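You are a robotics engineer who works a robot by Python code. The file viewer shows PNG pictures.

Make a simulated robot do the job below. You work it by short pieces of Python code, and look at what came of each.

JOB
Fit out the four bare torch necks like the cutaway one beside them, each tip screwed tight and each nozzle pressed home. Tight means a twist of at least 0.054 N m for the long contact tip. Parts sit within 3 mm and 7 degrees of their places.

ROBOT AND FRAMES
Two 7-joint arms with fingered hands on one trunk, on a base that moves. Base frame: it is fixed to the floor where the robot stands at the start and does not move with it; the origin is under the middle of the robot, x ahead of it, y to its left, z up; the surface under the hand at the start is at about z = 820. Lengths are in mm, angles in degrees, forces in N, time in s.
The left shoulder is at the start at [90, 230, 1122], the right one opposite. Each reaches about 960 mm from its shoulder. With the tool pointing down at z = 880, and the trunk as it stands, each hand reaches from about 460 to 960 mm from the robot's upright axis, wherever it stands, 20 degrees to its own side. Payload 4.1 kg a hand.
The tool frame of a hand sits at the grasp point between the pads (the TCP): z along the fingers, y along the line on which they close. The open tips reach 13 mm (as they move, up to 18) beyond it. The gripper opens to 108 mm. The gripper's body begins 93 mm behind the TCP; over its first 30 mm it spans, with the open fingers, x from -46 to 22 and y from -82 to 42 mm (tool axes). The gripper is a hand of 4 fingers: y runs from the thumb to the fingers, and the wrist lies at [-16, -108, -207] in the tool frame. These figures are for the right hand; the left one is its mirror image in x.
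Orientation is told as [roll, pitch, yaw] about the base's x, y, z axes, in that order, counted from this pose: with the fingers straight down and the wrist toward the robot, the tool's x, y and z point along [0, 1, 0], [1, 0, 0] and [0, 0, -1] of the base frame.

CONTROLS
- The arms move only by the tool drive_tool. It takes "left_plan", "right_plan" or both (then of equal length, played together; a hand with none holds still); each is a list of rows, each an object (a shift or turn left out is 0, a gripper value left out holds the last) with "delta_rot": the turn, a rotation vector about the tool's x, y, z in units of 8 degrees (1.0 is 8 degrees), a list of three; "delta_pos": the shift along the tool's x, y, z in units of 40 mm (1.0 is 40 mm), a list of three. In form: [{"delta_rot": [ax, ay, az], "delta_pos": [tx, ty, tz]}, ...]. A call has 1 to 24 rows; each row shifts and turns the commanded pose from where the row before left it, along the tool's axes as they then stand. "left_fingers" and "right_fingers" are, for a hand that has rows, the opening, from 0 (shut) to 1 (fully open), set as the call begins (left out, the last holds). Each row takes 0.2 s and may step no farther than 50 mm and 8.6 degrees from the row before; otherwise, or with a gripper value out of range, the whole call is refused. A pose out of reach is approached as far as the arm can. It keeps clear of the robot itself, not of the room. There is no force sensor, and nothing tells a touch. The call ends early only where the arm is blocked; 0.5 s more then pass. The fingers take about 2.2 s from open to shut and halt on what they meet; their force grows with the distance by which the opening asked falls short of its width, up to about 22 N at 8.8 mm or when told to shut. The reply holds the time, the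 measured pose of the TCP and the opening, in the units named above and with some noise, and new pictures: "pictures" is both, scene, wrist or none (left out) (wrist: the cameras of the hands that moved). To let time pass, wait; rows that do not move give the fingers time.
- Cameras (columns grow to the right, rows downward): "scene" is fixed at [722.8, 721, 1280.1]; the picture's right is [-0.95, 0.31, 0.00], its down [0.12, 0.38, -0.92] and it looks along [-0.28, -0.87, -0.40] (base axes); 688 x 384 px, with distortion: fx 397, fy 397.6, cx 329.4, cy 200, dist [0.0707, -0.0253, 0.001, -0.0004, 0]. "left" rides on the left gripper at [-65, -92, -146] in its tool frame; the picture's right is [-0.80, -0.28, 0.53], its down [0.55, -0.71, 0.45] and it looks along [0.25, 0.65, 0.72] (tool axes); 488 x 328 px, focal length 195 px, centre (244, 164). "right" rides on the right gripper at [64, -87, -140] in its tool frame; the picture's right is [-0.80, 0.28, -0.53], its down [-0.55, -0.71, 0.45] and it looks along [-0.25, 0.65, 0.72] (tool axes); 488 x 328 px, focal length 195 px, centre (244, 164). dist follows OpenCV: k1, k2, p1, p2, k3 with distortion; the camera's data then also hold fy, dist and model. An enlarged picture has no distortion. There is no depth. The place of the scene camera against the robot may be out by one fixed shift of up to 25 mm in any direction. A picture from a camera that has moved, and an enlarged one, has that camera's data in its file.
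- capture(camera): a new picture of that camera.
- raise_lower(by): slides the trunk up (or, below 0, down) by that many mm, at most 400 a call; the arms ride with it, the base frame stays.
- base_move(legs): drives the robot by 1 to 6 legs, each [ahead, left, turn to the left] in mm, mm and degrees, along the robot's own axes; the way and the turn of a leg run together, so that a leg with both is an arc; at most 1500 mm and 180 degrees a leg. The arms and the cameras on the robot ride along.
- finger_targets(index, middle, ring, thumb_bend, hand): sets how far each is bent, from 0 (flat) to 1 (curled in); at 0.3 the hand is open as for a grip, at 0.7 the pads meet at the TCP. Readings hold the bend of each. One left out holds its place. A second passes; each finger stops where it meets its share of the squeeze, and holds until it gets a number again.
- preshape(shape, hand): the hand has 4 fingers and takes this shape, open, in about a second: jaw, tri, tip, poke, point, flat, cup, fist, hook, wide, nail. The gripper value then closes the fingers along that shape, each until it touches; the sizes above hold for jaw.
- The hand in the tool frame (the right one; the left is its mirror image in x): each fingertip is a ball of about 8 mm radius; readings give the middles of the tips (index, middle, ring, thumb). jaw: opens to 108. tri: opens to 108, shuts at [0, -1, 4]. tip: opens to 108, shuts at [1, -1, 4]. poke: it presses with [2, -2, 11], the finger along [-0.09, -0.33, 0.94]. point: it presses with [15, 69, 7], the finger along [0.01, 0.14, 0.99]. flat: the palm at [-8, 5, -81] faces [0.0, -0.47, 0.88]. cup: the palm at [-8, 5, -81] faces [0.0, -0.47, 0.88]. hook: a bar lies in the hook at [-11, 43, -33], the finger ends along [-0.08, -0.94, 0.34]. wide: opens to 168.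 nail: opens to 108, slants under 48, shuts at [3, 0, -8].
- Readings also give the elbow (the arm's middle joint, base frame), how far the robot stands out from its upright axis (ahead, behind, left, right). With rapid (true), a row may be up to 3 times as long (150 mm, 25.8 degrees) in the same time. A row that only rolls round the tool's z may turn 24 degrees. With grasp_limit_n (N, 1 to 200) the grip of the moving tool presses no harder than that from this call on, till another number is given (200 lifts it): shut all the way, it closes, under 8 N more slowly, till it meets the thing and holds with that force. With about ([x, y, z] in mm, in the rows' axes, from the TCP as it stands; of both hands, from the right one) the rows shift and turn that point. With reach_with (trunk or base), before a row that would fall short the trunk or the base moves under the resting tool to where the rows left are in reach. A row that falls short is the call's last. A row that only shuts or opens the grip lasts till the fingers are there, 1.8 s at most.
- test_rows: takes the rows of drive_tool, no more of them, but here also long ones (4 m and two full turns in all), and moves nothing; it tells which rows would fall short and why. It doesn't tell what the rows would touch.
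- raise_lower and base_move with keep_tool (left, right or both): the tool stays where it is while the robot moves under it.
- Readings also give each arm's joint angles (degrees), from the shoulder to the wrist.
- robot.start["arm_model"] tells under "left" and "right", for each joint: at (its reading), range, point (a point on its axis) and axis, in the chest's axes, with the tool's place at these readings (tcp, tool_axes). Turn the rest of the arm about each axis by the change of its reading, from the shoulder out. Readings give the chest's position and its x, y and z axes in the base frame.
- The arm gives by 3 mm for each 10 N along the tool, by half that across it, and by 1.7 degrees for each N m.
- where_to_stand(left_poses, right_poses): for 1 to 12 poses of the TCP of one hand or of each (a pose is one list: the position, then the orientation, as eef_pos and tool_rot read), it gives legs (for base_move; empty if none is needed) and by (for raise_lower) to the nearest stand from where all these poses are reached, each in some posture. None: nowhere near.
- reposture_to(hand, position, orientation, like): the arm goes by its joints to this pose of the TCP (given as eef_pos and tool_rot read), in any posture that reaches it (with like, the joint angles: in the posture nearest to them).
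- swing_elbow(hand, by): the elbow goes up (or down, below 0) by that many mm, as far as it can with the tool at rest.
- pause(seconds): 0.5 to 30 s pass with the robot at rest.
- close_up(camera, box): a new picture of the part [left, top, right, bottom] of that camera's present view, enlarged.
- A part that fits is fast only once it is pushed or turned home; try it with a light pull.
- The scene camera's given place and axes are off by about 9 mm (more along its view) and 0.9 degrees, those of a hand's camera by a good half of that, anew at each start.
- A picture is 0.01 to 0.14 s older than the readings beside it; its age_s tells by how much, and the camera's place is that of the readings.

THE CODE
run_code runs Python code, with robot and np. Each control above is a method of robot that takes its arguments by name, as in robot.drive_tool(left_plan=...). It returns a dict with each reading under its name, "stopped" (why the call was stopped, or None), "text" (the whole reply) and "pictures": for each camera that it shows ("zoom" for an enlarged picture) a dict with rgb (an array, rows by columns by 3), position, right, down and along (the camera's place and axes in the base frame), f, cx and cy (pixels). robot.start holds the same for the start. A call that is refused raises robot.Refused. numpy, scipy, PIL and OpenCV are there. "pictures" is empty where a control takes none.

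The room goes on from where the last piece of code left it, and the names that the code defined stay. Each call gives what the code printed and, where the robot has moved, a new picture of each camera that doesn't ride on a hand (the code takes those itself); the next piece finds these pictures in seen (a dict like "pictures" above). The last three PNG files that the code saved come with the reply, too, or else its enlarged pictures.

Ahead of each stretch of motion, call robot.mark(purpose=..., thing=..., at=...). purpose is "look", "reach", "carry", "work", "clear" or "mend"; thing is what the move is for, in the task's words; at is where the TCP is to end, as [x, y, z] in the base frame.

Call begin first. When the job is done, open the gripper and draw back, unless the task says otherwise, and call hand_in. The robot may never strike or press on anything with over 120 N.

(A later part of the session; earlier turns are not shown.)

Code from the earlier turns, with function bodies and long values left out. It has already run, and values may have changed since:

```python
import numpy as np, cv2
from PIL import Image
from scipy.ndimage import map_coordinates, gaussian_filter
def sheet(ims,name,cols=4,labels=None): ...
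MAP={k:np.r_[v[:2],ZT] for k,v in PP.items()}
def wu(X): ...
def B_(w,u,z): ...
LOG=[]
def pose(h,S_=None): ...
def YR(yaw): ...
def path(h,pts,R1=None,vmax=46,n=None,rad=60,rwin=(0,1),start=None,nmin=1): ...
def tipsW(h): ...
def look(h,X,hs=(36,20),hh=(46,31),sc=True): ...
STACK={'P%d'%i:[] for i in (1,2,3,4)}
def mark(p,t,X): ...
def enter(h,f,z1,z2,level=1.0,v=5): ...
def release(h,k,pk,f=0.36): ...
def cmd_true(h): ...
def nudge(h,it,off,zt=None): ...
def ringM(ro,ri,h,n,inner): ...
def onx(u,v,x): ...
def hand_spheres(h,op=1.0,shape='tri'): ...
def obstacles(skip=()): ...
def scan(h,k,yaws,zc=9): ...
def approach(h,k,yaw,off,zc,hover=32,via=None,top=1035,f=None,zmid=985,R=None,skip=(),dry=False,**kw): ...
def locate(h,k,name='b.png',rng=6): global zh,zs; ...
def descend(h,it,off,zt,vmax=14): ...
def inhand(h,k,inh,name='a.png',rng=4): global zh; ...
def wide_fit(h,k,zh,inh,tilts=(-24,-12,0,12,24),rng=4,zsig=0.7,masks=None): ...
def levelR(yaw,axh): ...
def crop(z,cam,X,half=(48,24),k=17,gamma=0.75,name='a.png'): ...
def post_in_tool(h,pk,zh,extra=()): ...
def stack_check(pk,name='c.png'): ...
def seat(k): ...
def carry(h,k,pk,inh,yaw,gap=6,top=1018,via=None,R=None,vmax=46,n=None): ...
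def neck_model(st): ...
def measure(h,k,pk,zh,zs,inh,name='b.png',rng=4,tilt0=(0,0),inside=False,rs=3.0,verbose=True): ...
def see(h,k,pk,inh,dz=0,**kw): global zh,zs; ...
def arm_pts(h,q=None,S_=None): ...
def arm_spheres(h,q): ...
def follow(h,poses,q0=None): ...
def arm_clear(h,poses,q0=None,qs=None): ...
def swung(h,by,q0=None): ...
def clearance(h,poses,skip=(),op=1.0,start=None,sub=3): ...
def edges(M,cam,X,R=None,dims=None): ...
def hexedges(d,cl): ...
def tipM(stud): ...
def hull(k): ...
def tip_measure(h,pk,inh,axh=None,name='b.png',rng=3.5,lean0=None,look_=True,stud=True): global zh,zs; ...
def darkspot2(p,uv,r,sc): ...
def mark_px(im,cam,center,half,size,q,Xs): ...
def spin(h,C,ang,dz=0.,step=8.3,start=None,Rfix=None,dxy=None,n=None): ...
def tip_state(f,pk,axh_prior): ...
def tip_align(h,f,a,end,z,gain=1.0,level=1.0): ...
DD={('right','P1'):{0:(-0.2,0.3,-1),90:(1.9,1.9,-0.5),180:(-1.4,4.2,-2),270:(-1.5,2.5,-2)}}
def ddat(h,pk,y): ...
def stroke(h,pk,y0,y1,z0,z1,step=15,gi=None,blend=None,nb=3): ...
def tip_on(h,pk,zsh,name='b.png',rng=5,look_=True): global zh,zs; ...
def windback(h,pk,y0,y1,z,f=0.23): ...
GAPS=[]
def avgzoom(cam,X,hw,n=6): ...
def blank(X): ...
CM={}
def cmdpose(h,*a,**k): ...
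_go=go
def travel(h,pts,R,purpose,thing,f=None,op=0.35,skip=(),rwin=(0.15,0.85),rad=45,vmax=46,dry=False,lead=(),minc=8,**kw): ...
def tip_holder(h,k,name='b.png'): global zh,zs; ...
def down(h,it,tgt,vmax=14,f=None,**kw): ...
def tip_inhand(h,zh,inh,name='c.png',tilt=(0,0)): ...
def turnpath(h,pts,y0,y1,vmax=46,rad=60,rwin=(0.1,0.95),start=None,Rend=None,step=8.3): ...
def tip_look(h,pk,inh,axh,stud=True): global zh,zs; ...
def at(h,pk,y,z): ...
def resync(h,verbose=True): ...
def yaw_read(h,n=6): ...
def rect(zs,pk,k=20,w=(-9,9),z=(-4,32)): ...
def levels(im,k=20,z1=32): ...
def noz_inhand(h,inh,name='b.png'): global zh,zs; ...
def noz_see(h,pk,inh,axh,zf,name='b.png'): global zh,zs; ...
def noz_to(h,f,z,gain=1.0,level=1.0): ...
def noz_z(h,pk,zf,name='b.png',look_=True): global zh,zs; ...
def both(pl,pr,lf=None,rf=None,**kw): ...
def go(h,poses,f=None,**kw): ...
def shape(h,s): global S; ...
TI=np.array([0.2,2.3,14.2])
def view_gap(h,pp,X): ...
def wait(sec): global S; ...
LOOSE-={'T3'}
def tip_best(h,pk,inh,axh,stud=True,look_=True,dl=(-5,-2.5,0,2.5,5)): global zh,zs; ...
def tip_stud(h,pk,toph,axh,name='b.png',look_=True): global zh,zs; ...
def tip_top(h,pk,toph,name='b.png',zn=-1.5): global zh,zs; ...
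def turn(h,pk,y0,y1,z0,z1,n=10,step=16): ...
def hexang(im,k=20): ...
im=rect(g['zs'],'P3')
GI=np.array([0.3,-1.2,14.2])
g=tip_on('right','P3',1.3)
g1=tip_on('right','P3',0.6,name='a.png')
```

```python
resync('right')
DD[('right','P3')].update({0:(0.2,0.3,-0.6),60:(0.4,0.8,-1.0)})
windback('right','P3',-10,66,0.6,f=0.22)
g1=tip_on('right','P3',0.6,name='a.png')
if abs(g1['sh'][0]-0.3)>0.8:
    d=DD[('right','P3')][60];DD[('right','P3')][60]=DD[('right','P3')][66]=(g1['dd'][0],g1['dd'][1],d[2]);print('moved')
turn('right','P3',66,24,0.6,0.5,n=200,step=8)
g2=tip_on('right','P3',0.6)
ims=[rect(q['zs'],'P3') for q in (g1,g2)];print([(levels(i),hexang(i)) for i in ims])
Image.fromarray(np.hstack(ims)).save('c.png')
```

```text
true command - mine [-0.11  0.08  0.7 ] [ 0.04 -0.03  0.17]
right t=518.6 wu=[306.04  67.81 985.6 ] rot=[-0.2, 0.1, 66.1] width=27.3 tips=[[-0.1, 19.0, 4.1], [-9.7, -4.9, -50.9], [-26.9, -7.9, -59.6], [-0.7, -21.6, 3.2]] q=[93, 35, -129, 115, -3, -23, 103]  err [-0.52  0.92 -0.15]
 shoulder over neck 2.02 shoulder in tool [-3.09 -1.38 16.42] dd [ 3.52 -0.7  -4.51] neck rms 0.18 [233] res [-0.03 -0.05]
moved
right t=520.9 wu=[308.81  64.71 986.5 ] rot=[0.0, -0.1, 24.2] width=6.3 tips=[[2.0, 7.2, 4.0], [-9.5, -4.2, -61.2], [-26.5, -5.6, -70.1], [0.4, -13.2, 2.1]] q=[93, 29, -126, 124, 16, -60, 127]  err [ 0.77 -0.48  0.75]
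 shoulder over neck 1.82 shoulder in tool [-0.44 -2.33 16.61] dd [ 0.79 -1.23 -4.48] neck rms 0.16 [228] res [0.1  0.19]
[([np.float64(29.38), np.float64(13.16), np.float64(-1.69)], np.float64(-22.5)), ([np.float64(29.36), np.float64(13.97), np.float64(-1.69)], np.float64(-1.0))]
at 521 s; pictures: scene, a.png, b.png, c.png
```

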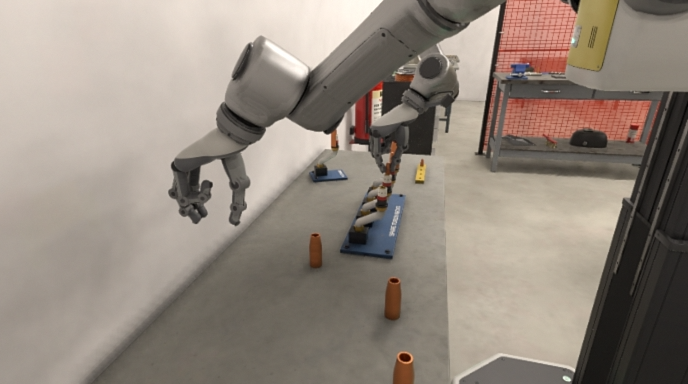

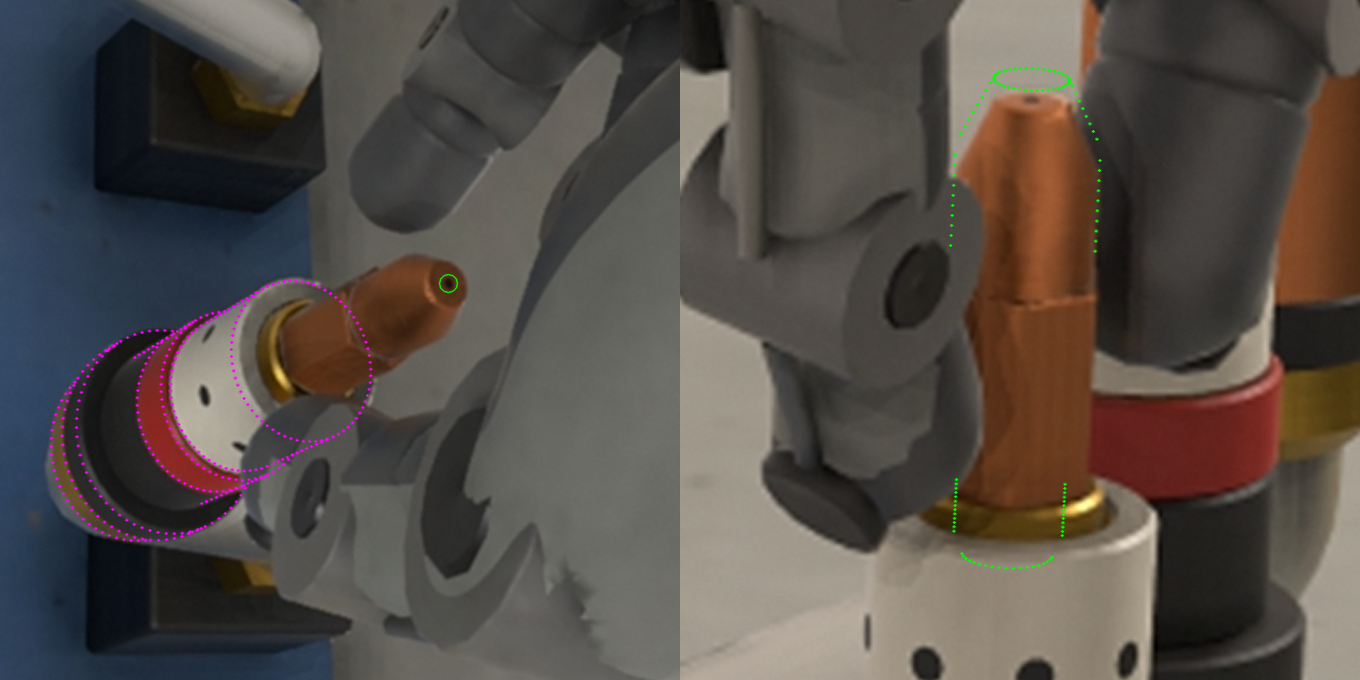

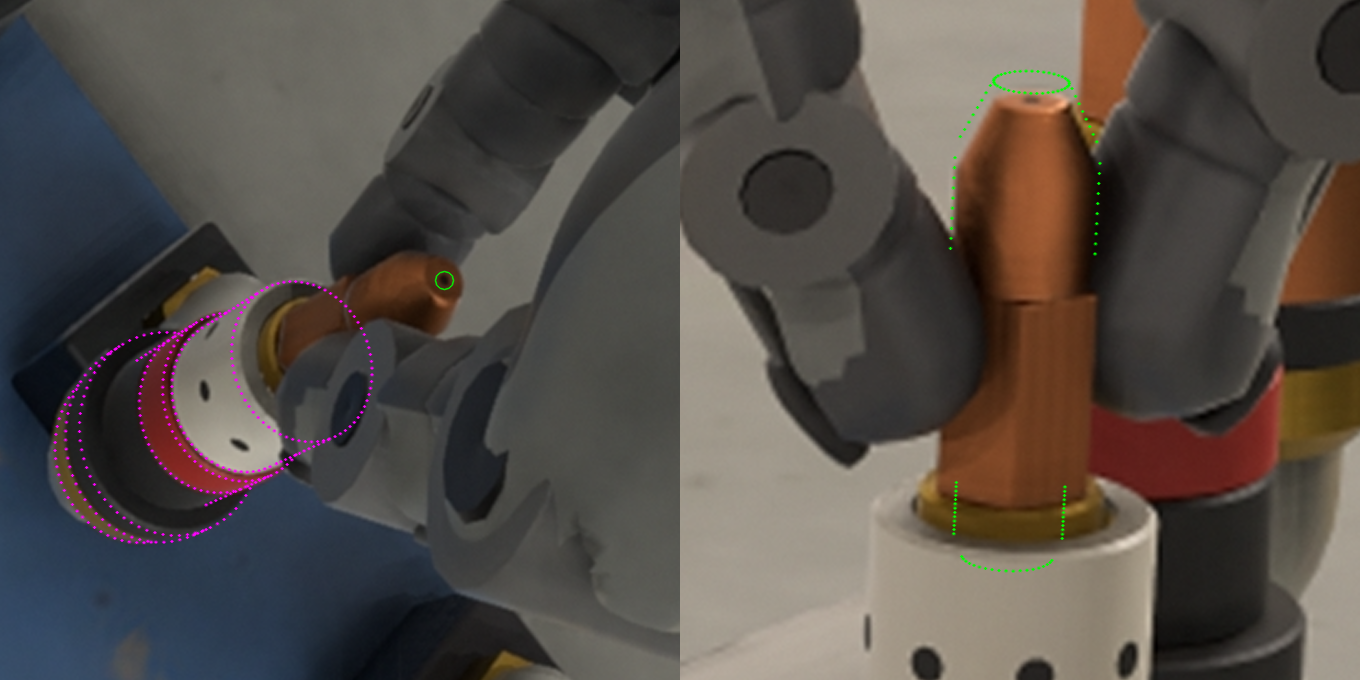

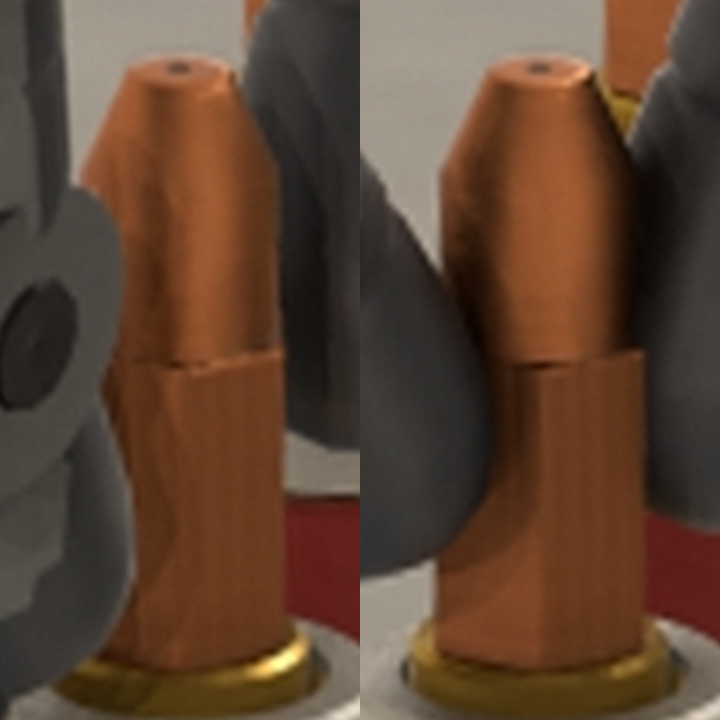

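```python
STACK['P3'].append('T') if 'T' not in STACK['P3'] else None
resync('right');st=cmdpose('right');Rg=YR(30);hv=MAP['T4']-Rg@TI+[0,0,36]
ok=travel('right',[st[0]+[0,0,68],B_(240,-150,1055),hv+[0,0,70],hv],Rg,'reach','last contact tip',f=0.3,op=0.3,skip=('P3',),lead=[st],rad=40,grasp_limit_n=7)
if ok:
    shape('right','tri')
    it=tip_holder('right','T4')
```

```text
true command - mine [ 0.4  -0.3  -0.66] [-0.03 -0.05 -0.04]
rows 18 clear [('T4', (13.0, 0)), ('P2', (37.0, 12)), ('P1', (41.3, 12)), ('P3n', (53.6, 34))] every row is in reach
right t=524.2 wu=[ 246.01 -138.63 1053.7 ] rot=[0.1, 0.2, 26.1] width=35.8 tips=[[-0.1, 24.0, 3.9], [-8.0, -4.2, -51.1], [-26.0, -7.0, -59.9], [-2.1, -24.2, 3.4]] q=[99, 64, -147, 144, -10, -51, 122]  err [  9.28 319.74 170.39]
NOTE ['right hand out of reach, approached as far as the arm can: row 8 (row 8: joint 3, 4 at its end (1 is at the shoulder); short by 12.0 mm and 0.0 degrees)']
right t=525.1 wu=[ 246.68 -138.56 1053.4 ] rot=[0.1, 0.2, 26.1] width=102.3 tips=[[8.7, 56.2, 4.6], [-9.8, 55.7, 3.9], [-26.0, -7.0, -59.9], [-6.8, -61.1, 2.6]] q=[99, 64, -147, 144, -10, -51, 122] 
 shoulder in tool [-129.37   11.12  220.55] by model [-129.36   11.11  220.55] [3] 0.02 vs map [ 73.   207.62   0.  ]
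at 525 s; pictures: scene, b.png
```

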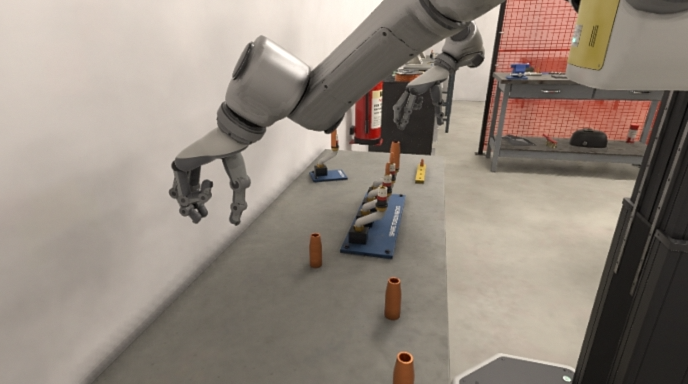

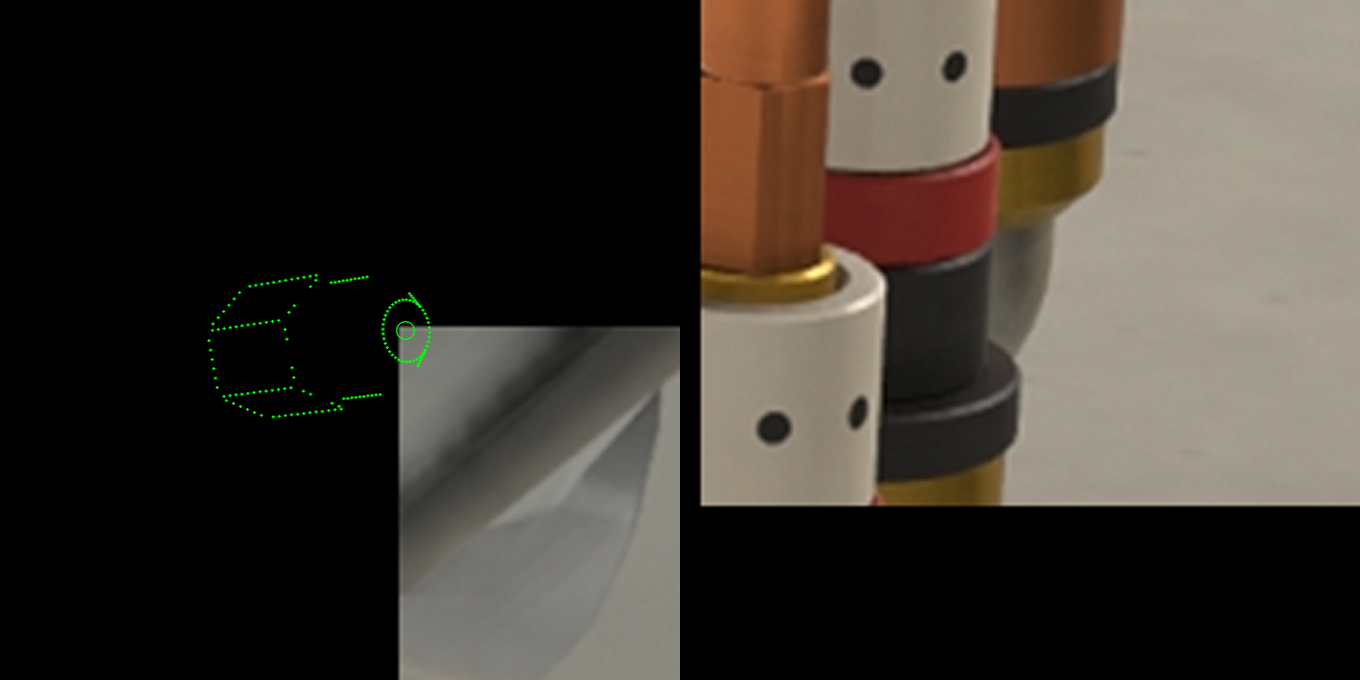

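```python
def go(h,poses,f=None,**kw):
    o='left' if h=='right' else 'right';keep=CM.get(o);ok=keep is not None and keep[0]==len(LOG)
    r=_go(h,poses,f=f,**kw)
    if ok: CM[o]=(len(LOG),keep[1])
    if r['stopped'] or 'out of reach' in r['text'] or np.linalg.norm(pose(h)[0]-poses[-1][0])>14:
        resync(h,False);raise RuntimeError('fell short: '+str(r['stopped']))
    CM[h]=(len(LOG),poses[-1])
    return r
resync('right',False);st=cmdpose('right');print(wu(st[0]),wu(pose('right')[0]))
ok=travel('right',[B_(252,-250,1010),hv+[0,0,60],hv],Rg,'reach','last contact tip',f=0.26,op=1.0,rad=50,dry=True)
pp=path('right',[B_(252,-250,1010),hv+[0,0,60],hv],Rg,rad=50,start=st);print(np.round(follow('right',pp)).astype(int))
```

```text
[ 246.91 -138.5  1052.2 ] [ 246.68 -138.56 1053.4 ]
rows 12 clear [('T4', (18.2, 0)), ('P1', (39.0, 0)), ('P2', (94.8, 0)), ('P1n', (114.3, 0))] every row is in reach
NOT RUN
[[  97   68 -146  143  -10  -49  119]
 [  94   73 -146  141  -13  -44  116]
 [  91   79 -146  137  -18  -37  114]
 [  88   84 -146  132  -24  -30  115]
 [  86   88 -145  126  -33  -22  120]
 [  83   91 -141  119  -48  -15  133]
 [  62   97 -114  112  -76   -2  157]
 [  10   96  -59  108  -53    6  127]
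 [  -4   91  -44  101  -46   11  113]
 [  -6   87  -43   97  -45   13  109]
 [  -5   84  -43   94  -46   14  107]
 [  -5   83  -43   93  -46   14  107]]
at 525 s; pictures: scene
```

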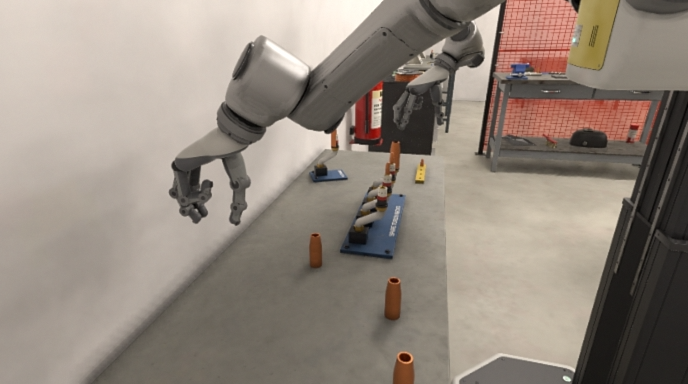

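```python
import inspect
print(STACK, LOOSE)
for k in MAP: print(k, np.round(wu(MAP[k]),1))
names=[n for n,v in globals().items() if inspect.isfunction(v)]
print(names)
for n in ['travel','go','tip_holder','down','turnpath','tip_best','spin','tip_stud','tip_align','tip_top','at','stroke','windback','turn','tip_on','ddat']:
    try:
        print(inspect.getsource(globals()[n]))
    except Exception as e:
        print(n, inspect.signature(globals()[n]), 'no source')
```

```text
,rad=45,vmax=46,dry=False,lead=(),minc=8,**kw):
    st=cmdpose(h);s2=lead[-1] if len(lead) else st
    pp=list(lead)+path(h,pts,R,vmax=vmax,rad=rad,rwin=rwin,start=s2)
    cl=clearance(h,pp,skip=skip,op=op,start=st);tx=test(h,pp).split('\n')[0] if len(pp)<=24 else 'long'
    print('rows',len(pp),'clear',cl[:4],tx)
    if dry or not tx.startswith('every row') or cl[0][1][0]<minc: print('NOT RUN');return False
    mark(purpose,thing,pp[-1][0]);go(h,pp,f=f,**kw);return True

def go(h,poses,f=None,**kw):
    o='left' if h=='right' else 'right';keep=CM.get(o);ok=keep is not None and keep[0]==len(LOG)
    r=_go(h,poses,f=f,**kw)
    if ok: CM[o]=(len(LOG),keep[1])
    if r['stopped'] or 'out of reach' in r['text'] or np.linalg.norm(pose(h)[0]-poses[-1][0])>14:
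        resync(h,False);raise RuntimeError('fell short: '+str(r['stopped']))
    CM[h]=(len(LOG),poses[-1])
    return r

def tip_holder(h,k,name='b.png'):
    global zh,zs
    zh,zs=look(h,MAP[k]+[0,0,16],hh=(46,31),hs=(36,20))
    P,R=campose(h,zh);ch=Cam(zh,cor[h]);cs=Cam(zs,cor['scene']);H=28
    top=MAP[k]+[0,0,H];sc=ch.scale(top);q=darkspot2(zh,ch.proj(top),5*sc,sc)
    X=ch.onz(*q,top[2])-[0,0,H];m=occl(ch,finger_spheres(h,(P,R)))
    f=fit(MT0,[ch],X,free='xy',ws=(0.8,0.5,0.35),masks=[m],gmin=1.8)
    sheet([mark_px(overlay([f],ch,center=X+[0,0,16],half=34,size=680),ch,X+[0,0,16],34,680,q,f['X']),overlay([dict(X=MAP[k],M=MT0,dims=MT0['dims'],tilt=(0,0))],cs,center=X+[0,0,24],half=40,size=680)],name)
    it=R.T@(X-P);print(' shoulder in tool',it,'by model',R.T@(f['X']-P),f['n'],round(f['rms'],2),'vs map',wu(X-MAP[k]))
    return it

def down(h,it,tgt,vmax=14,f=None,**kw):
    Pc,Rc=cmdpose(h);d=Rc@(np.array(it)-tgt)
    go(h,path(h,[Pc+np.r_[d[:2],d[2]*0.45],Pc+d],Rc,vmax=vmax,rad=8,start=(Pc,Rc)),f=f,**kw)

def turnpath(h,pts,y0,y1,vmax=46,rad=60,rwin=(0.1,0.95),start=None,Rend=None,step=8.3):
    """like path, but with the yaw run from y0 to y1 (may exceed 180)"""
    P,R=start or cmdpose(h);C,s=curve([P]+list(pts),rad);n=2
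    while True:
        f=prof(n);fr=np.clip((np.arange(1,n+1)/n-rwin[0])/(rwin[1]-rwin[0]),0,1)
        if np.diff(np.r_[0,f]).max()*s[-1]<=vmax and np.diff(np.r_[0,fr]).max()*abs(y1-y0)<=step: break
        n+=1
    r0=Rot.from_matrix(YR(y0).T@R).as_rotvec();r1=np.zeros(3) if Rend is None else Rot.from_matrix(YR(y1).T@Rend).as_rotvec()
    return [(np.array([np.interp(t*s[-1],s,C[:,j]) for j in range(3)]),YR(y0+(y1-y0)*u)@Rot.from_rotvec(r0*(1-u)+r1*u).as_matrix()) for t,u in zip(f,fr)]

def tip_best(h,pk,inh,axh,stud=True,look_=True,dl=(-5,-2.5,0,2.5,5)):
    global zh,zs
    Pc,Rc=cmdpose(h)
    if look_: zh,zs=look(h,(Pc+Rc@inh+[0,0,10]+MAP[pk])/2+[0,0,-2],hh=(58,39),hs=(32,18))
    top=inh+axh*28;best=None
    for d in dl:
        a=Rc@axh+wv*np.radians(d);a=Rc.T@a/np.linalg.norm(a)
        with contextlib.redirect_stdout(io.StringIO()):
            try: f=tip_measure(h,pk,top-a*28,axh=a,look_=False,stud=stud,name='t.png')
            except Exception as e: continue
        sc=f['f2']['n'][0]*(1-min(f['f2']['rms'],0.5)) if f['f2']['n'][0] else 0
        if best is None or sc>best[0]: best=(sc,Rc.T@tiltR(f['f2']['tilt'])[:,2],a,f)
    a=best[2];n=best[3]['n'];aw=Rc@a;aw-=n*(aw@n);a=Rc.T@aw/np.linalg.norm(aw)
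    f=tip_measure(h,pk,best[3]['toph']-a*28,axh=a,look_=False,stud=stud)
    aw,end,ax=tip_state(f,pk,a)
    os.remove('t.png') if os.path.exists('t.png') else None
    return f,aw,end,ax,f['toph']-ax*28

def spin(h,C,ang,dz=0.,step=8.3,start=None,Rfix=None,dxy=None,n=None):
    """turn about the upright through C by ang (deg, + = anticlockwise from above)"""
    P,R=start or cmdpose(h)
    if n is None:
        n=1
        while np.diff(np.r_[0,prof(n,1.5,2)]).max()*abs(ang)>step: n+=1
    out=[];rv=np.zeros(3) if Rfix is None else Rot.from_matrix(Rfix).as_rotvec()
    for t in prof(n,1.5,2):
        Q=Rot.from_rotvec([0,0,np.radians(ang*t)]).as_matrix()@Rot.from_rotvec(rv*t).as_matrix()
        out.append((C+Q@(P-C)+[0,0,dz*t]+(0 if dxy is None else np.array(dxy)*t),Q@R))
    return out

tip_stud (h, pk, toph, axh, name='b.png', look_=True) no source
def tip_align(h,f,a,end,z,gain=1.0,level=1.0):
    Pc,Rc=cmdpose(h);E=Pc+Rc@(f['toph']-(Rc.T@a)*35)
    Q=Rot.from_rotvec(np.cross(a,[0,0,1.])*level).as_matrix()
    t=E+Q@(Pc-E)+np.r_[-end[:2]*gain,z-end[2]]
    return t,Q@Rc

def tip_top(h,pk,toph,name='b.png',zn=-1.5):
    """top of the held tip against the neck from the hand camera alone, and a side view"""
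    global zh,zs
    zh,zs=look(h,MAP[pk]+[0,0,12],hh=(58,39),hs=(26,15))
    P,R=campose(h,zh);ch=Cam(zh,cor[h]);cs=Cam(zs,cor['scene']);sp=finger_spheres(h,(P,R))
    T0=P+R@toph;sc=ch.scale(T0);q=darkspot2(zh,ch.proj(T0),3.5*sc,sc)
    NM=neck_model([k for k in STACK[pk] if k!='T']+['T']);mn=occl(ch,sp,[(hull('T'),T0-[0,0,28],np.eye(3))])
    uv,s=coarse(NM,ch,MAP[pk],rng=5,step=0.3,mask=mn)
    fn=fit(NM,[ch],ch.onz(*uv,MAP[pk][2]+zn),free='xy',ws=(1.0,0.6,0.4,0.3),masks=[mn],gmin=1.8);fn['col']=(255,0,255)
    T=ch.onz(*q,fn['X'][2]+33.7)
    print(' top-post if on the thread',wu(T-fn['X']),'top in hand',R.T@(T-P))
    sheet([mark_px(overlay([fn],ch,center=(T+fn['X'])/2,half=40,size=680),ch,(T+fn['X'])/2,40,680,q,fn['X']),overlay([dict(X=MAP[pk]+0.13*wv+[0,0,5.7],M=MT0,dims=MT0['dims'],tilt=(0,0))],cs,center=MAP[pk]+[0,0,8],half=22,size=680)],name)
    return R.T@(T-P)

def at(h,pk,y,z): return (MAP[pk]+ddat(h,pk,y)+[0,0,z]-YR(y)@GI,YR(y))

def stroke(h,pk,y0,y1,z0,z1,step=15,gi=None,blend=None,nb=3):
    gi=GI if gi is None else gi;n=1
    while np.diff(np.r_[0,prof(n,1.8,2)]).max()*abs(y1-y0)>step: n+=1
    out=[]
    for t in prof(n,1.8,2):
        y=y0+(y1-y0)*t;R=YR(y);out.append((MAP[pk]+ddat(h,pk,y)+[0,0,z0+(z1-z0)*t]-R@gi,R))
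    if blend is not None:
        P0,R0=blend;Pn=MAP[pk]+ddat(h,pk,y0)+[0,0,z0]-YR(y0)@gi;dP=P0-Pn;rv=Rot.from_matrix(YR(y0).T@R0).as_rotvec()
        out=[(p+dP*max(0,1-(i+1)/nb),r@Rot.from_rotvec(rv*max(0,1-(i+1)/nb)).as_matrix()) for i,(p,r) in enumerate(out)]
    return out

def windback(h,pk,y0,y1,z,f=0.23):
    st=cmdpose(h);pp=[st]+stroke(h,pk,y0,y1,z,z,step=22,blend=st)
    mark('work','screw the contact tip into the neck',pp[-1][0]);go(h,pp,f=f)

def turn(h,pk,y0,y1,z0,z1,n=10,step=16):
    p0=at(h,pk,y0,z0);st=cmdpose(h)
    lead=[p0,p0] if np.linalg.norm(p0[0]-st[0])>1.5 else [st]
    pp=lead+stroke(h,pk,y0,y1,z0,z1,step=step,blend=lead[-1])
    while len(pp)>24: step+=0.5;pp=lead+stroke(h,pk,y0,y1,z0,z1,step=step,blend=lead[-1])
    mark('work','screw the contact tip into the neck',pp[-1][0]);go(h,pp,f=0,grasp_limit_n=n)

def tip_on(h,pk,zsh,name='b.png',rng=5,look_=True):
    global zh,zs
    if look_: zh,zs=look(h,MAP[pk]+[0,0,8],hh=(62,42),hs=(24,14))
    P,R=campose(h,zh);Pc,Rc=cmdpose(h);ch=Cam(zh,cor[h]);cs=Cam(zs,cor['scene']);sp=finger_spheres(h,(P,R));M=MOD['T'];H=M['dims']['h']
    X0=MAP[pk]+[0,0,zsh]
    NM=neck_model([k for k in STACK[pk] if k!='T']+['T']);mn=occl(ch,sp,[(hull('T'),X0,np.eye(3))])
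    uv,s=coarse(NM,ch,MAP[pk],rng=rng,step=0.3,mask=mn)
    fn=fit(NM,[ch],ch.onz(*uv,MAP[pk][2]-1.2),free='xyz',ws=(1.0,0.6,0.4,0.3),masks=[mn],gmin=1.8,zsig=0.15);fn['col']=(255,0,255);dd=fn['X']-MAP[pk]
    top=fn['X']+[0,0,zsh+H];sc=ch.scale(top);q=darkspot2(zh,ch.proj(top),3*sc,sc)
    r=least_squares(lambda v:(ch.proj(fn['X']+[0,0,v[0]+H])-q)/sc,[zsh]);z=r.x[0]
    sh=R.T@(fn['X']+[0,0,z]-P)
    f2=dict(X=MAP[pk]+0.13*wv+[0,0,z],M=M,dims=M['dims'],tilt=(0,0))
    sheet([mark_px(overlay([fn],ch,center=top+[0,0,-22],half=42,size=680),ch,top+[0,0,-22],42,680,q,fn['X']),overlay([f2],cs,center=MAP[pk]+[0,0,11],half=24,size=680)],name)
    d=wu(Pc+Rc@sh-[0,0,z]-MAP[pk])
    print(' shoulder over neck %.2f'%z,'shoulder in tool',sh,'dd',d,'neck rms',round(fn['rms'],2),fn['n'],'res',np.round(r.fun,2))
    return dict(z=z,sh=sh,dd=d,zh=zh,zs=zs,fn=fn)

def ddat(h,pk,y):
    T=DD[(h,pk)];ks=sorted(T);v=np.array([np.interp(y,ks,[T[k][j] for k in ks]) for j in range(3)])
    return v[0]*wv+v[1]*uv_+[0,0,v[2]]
at 525 s; pictures: none, as the robot has not moved
```

```python
print(STACK, LOOSE)
for k in MAP: print(k, np.round(wu(MAP[k]),1))
print(DD)
print(Rg, wu(hv), TI, GI)
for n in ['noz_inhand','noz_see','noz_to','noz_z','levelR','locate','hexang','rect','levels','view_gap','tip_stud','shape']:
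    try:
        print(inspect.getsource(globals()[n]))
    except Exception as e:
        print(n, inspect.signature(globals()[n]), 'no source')
```

```text
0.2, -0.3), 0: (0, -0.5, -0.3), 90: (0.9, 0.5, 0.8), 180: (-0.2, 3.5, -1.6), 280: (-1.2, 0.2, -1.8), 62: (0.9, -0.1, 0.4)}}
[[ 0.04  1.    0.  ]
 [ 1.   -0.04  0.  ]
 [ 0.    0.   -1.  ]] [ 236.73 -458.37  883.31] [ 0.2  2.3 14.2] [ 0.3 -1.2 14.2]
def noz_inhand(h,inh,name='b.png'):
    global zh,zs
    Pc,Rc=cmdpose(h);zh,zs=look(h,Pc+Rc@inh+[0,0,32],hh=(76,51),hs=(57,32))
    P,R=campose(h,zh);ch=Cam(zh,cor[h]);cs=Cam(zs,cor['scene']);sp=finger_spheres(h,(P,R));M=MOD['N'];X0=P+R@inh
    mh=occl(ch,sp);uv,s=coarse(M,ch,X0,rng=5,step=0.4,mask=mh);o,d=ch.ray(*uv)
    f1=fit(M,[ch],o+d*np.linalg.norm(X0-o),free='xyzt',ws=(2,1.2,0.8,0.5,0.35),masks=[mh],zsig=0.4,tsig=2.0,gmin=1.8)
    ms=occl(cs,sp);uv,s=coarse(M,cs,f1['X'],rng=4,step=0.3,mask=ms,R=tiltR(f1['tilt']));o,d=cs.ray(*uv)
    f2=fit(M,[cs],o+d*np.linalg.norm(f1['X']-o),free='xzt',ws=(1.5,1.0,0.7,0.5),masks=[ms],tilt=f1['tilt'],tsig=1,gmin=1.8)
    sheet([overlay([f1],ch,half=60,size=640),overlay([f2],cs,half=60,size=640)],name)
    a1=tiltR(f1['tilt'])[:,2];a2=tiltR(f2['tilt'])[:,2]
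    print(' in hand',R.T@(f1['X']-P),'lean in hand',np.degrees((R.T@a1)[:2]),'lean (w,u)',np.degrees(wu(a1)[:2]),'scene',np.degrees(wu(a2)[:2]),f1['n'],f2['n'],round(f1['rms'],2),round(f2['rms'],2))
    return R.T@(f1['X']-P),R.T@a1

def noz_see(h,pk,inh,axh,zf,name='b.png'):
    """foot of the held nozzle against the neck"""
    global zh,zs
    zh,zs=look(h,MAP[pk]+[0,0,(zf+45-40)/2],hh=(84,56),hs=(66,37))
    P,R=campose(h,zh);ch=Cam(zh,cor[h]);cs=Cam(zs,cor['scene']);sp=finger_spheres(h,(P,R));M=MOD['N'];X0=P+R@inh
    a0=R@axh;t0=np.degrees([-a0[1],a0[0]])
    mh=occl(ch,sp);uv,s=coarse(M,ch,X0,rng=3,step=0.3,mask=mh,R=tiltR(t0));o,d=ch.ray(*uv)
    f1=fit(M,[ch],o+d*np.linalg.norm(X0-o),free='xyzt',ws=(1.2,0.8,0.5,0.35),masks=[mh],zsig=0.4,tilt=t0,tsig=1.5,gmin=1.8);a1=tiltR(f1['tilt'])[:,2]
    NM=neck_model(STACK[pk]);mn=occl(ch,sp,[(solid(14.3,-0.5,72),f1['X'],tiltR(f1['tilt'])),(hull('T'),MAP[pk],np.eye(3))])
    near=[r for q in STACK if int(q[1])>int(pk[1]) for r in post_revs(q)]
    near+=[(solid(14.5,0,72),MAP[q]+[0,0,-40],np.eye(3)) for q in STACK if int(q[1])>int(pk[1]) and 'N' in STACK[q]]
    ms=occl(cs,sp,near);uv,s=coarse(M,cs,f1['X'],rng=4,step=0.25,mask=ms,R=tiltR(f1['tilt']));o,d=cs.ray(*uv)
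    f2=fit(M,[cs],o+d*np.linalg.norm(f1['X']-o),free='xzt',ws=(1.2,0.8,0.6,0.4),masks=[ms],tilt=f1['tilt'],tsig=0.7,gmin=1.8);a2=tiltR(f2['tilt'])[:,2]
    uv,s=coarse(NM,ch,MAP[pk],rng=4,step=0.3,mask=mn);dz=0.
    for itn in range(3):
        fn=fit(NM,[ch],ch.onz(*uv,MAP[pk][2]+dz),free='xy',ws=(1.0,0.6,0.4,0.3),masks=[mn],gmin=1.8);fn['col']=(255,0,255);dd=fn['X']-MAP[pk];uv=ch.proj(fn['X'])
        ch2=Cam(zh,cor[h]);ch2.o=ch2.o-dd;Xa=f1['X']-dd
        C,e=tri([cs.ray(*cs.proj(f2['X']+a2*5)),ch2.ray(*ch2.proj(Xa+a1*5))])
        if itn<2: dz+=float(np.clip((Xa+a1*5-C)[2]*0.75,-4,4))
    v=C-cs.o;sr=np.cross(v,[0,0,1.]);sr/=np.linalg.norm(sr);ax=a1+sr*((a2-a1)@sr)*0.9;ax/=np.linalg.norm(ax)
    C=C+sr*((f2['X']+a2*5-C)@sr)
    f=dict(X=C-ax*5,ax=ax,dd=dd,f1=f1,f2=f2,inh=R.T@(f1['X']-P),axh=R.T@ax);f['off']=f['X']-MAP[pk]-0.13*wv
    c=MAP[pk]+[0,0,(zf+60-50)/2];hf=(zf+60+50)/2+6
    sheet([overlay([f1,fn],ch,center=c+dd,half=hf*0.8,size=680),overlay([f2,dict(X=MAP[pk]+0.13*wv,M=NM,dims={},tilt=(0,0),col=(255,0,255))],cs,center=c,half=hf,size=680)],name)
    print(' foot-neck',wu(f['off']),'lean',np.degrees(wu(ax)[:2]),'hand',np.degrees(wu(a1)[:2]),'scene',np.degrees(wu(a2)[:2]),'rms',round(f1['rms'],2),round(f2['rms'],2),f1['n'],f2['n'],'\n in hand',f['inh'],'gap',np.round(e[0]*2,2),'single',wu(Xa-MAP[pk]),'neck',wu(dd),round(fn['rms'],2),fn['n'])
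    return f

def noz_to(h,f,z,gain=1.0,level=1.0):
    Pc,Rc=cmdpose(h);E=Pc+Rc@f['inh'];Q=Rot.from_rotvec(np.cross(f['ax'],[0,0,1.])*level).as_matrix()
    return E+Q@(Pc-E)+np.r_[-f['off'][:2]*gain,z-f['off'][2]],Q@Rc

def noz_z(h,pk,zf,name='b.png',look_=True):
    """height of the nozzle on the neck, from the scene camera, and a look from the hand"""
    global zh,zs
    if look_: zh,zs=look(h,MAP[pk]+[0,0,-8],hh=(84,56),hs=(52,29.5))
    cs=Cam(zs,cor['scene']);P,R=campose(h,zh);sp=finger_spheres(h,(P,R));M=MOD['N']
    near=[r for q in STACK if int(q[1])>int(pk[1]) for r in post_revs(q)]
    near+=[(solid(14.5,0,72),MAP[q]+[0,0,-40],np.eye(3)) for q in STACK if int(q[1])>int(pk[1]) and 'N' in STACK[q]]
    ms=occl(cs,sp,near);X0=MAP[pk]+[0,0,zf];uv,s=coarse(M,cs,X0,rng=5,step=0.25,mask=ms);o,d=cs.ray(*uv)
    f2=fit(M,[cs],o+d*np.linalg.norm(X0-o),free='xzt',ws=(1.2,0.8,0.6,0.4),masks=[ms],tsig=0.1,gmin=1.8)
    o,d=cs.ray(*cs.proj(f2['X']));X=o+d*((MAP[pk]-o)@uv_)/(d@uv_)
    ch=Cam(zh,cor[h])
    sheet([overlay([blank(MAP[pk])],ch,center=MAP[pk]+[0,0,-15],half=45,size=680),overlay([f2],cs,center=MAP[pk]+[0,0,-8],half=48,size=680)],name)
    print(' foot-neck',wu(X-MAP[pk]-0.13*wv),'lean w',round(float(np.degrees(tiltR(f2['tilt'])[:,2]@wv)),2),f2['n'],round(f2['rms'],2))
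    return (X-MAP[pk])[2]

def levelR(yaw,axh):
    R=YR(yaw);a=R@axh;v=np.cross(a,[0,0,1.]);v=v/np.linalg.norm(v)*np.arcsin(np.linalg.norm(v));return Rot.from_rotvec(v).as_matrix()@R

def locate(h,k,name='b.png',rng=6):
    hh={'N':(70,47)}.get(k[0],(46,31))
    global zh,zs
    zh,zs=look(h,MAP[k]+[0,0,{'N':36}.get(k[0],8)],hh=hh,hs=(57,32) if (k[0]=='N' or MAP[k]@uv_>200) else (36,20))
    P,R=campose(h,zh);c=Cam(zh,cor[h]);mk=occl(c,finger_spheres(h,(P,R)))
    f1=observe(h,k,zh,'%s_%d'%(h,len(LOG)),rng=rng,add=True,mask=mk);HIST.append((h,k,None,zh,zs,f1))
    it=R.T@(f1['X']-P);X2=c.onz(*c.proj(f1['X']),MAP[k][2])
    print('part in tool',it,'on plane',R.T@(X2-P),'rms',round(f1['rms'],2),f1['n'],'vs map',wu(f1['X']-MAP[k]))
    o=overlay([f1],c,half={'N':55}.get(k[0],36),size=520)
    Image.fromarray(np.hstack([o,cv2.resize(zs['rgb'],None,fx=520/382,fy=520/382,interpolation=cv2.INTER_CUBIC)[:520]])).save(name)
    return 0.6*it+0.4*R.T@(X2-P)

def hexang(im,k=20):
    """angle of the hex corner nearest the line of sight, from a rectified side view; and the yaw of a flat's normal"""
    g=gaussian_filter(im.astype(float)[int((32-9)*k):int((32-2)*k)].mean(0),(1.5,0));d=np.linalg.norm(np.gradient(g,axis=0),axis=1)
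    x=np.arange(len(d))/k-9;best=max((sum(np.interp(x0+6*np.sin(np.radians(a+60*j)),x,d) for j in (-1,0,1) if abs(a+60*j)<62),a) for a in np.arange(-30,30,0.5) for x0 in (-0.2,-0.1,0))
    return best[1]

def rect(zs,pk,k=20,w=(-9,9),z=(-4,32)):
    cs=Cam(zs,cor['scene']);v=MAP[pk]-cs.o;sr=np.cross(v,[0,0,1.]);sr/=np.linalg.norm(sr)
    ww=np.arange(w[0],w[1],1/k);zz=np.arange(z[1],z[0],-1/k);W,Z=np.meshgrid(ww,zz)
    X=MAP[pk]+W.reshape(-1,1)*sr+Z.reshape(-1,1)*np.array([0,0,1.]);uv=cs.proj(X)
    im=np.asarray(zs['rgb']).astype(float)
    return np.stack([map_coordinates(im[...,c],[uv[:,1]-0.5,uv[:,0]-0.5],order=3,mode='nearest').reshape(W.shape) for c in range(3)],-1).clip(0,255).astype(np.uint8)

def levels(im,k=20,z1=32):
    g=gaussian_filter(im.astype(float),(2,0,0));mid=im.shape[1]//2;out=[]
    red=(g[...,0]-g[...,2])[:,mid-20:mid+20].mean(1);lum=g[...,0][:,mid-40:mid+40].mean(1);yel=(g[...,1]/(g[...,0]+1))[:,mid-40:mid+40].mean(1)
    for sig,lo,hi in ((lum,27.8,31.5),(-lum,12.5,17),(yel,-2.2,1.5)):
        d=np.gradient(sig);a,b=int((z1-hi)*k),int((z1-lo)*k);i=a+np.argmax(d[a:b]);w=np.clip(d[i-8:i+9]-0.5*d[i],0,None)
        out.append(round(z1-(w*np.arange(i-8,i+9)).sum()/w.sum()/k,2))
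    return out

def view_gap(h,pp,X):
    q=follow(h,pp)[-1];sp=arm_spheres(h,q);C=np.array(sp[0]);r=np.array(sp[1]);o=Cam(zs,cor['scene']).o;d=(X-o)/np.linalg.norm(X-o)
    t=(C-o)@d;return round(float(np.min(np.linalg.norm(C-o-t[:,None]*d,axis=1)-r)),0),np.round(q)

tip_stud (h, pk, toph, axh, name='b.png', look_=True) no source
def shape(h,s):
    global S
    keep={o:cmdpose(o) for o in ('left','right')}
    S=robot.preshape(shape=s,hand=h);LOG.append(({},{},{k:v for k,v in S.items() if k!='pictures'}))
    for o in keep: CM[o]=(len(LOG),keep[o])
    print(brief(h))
at 525 s; pictures: none, as the robot has not moved
```

```python
print(STACK, LOOSE)
print(DD)
h='right'
ok=travel('right',[B_(252,-250,1010),hv+[0,0,60],hv],Rg,'reach','last contact tip',f=0.26,op=1.0,rad=50)
if ok: it=tip_holder(h,'T4')
```

```text
{'P1': ['K', 'R', 'W', 'T', 'N'], 'P2': ['K', 'R', 'W', 'T'], 'P3': ['K', 'R', 'W', 'T'], 'P4': ['K', 'R', 'W']} {'N3', 'N2', 'T4', 'N4'}
{('right', 'P1'): {0: (-0.4, -0.5, 0), 90: (1.9, 1.9, -0.5), 180: (-1.4, 4.2, -2), 270: (np.float64(-1.1181427998090092), np.float64(0.5293374259124853), np.float64(-1.7062215707042014)), -45: (0.5, -0.6, -1.2), 280: (np.float64(-1.1941203247642713), np.float64(0.6909453526967057), np.float64(-2.082447329220713)), 42: (0.86, -0.31, 0.8)}, ('right', 'P2'): {-45: (0.6, -0.2, -0.3), 0: (0, -0.5, -0.3), 90: (0.9, 0.5, 0.8), 180: (-0.2, 3.5, -1.6), 280: (-1.2, 0.2, -1.8), 62: (0.9, -0.1, 0.4)}, ('right', 'P3'): {-45: (0.1, 0, -0.4), 0: (0.2, 0.3, -0.6), 90: (0.9, 1.0, -0.3), 180: (-0.8, 3.0, -0.8), 270: (-0.6, 1.8, 0.4), 60: (np.float64(3.521560665850175), np.float64(-0.7044225642484713), -1.0), 66: (np.float64(3.521560665850175), np.float64(-0.7044225642484713), -1.0)}, ('right', 'P4'): {-45: (0.6, -0.2, -0.3), 0: (0, -0.5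, -0.3), 90: (0.9, 0.5, 0.8), 180: (-0.2, 3.5, -1.6), 280: (-1.2, 0.2, -1.8), 62: (0.9, -0.1, 0.4)}}
rows 12 clear [('T4', (18.2, 0)), ('P1', (39.0, 0)), ('P2', (94.8, 0)), ('P1n', (114.3, 0))] every row is in reach
right t=528.8 wu=[ 238.67 -457.25  882.5 ] rot=[0.0, -0.4, 30.3] width=27.5 tips=[[10.0, 21.3, 4.2], [-8.1, 21.2, 3.9], [-26.0, -7.0, -59.9], [-0.9, -22.7, 3.2]] q=[-2, 83, -49, 94, -38, 11, 99]  err [ 1.94  1.12 -0.81]
 shoulder in tool [ 0.29 -0.95 48.83] by model [ 0.44 -1.08 48.83] [131] 0.13 vs map [-1.01  1.77  0.  ]
at 529 s; pictures: scene, b.png
```

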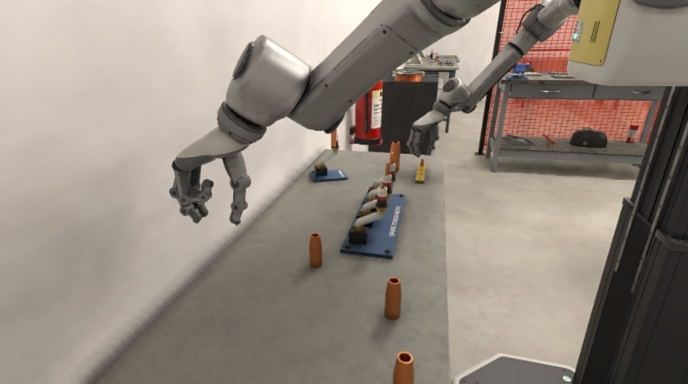

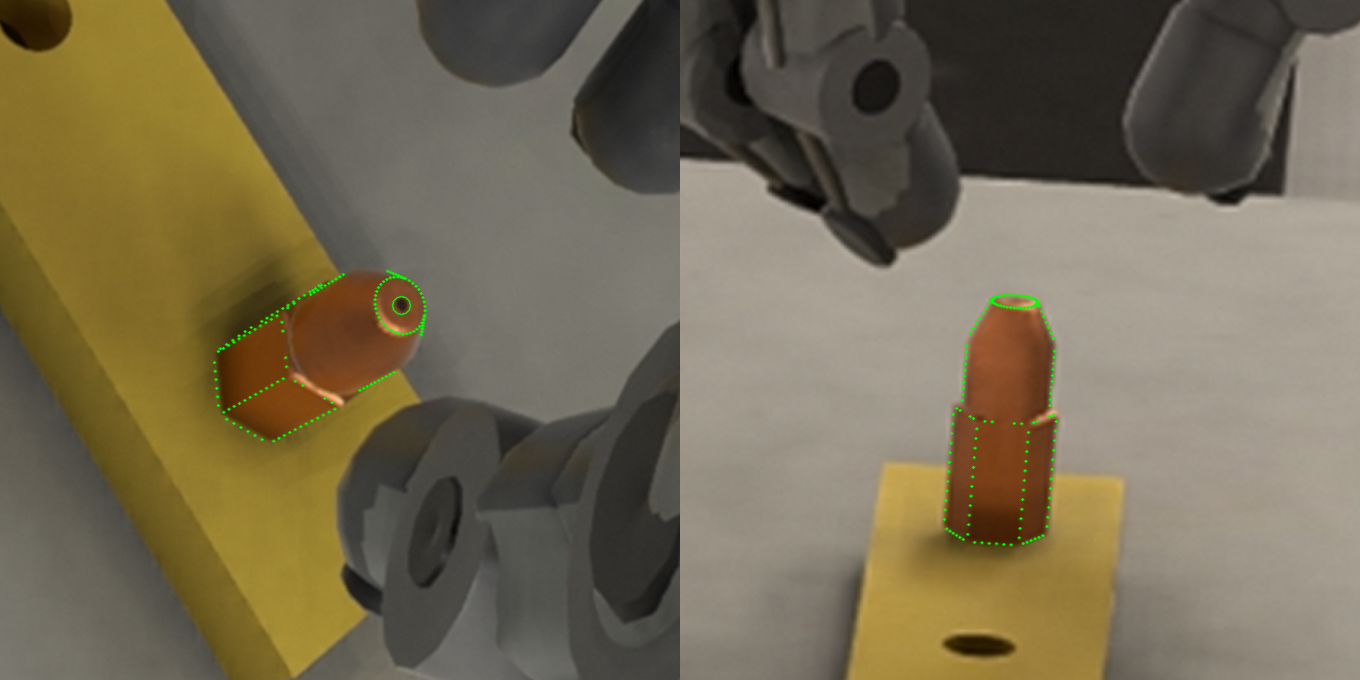

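```python
tgt=np.array([-1.3,2.6,14.8])
Pc,Rc=cmdpose(h);mark('reach','last contact tip',Pc+Rc@(it-tgt))
down(h,it,tgt,f=0.22)
it=tip_holder(h,'T4')
```

```text
right t=530.0 wu=[ 234.09 -458.24  848.  ] rot=[0.1, -0.4, 30.3] width=23.9 tips=[[8.5, 20.7, 4.5], [-8.6, 18.8, 4.3], [-26.0, -6.3, -59.7], [-0.6, -20.9, 3.2]] q=[-3, 78, -49, 89, -38, 12, 95]  err [ 1.23  0.53 -1.27]
 shoulder in tool [-1.47  3.26 16.18] by model [-1.43  3.21 16.18] [137] 0.1 vs map [-0.85  0.47  0.  ]
at 530 s; pictures: scene, b.png
```

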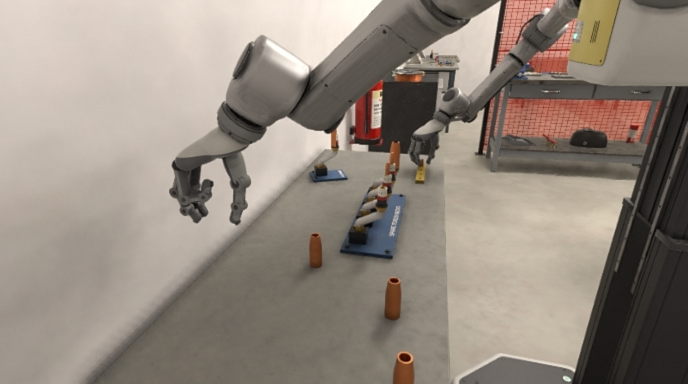

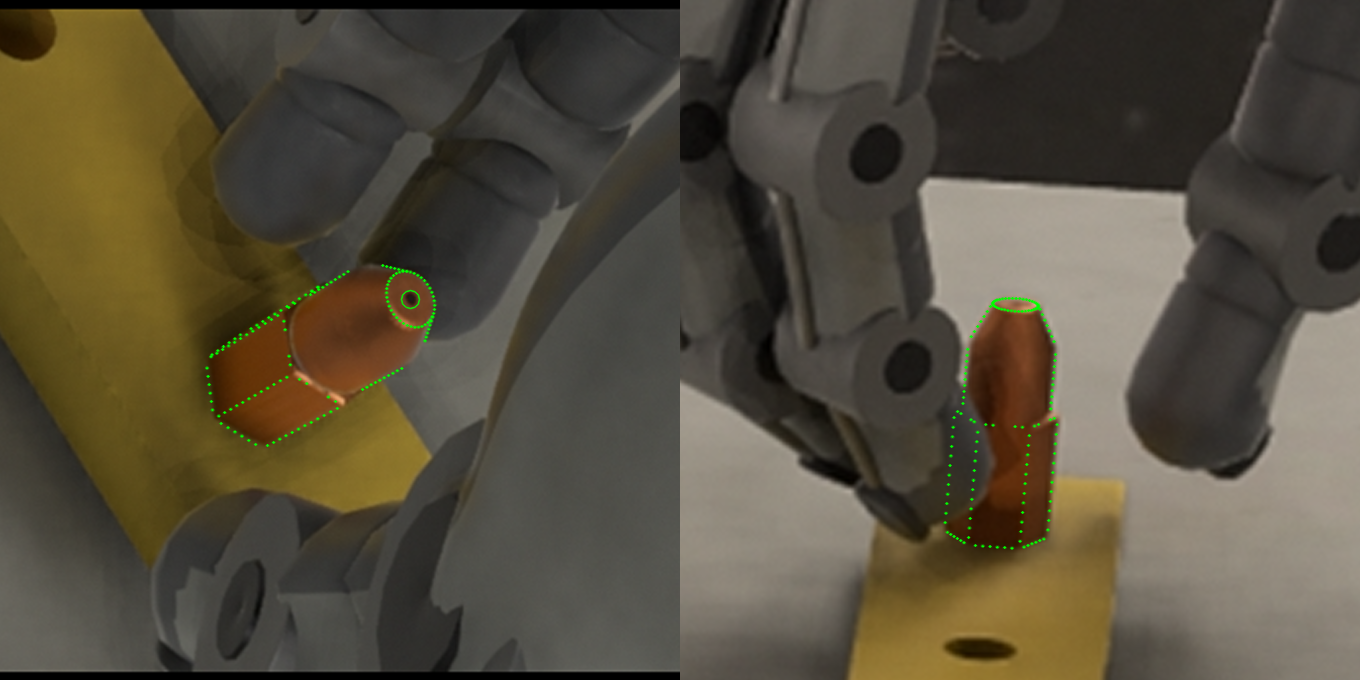

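```python
Pc,Rc=cmdpose(h);st=(Pc+[0,0,-1.0],Rc)
mark('reach','last contact tip',st[0])
go(h,[st],f=0,grasp_limit_n=7)
mark('carry','last contact tip',st[0]+[0,0,22])
go(h,[(st[0]+[0,0,z],Rc) for z in (5,13,22)])
LOOSE-={'T4'}
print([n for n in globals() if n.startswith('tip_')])
zh,zs=look(h,cmdpose(h)[0]+Rc@np.array([-2,3,15])+[0,0,10],hh=(50,34),hs=(40,22))
sheet([cv2.resize(zh['rgb'],None,fx=680/zh['rgb'].shape[0],fy=680/zh['rgb'].shape[0],interpolation=cv2.INTER_CUBIC),cv2.resize(zs['rgb'],None,fx=680/zs['rgb'].shape[0],fy=680/zs['rgb'].shape[0],interpolation=cv2.INTER_CUBIC)[:680]],'b.png')
```

```text
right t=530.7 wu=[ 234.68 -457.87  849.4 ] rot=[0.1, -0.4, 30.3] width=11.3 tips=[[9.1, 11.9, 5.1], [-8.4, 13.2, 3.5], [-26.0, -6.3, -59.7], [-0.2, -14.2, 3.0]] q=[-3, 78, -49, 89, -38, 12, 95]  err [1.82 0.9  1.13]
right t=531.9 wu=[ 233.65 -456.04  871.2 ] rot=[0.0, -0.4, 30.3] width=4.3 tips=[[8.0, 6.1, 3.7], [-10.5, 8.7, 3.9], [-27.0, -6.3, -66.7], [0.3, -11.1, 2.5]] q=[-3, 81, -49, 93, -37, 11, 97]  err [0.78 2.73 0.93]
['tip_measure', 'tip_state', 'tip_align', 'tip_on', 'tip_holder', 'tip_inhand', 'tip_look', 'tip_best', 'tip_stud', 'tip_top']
at 532 s; pictures: scene
```

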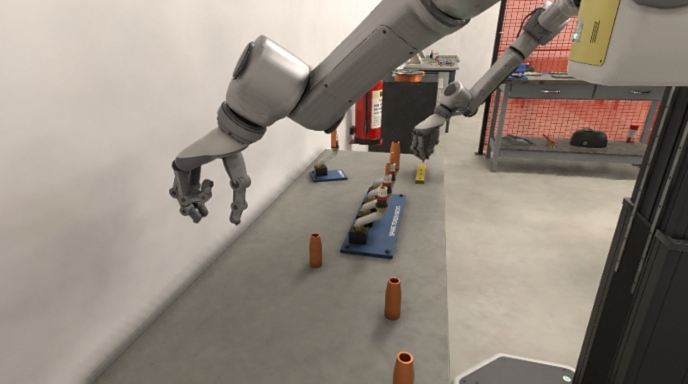

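```python
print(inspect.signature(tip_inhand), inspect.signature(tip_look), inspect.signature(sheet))
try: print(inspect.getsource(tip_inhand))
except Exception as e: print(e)
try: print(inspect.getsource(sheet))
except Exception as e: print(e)
a=cv2.resize(zh['rgb'],None,fx=2,fy=2,interpolation=cv2.INTER_CUBIC);b=cv2.resize(zs['rgb'],None,fx=2,fy=2,interpolation=cv2.INTER_CUBIC)
print(a.shape,b.shape)
Image.fromarray(a).save('a.png');Image.fromarray(b).save('c.png')
```

```text
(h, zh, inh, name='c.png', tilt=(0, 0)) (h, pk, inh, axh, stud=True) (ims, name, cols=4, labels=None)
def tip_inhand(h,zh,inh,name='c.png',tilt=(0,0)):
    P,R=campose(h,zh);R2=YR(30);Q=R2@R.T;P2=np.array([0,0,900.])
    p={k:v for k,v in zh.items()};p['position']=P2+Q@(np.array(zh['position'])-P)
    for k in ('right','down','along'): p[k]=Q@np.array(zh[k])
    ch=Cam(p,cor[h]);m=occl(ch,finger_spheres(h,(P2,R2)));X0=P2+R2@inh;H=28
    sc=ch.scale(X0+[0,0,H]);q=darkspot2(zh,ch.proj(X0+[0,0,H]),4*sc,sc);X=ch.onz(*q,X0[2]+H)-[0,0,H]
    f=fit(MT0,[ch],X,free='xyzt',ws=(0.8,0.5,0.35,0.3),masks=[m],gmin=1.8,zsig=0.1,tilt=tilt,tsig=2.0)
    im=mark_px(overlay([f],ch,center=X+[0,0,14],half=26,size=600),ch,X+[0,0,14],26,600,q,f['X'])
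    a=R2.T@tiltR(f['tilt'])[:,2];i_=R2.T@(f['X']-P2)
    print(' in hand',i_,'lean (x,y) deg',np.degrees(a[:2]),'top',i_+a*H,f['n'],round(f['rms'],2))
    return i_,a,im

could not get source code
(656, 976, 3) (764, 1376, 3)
at 532 s; pictures: a.png, c.png
```

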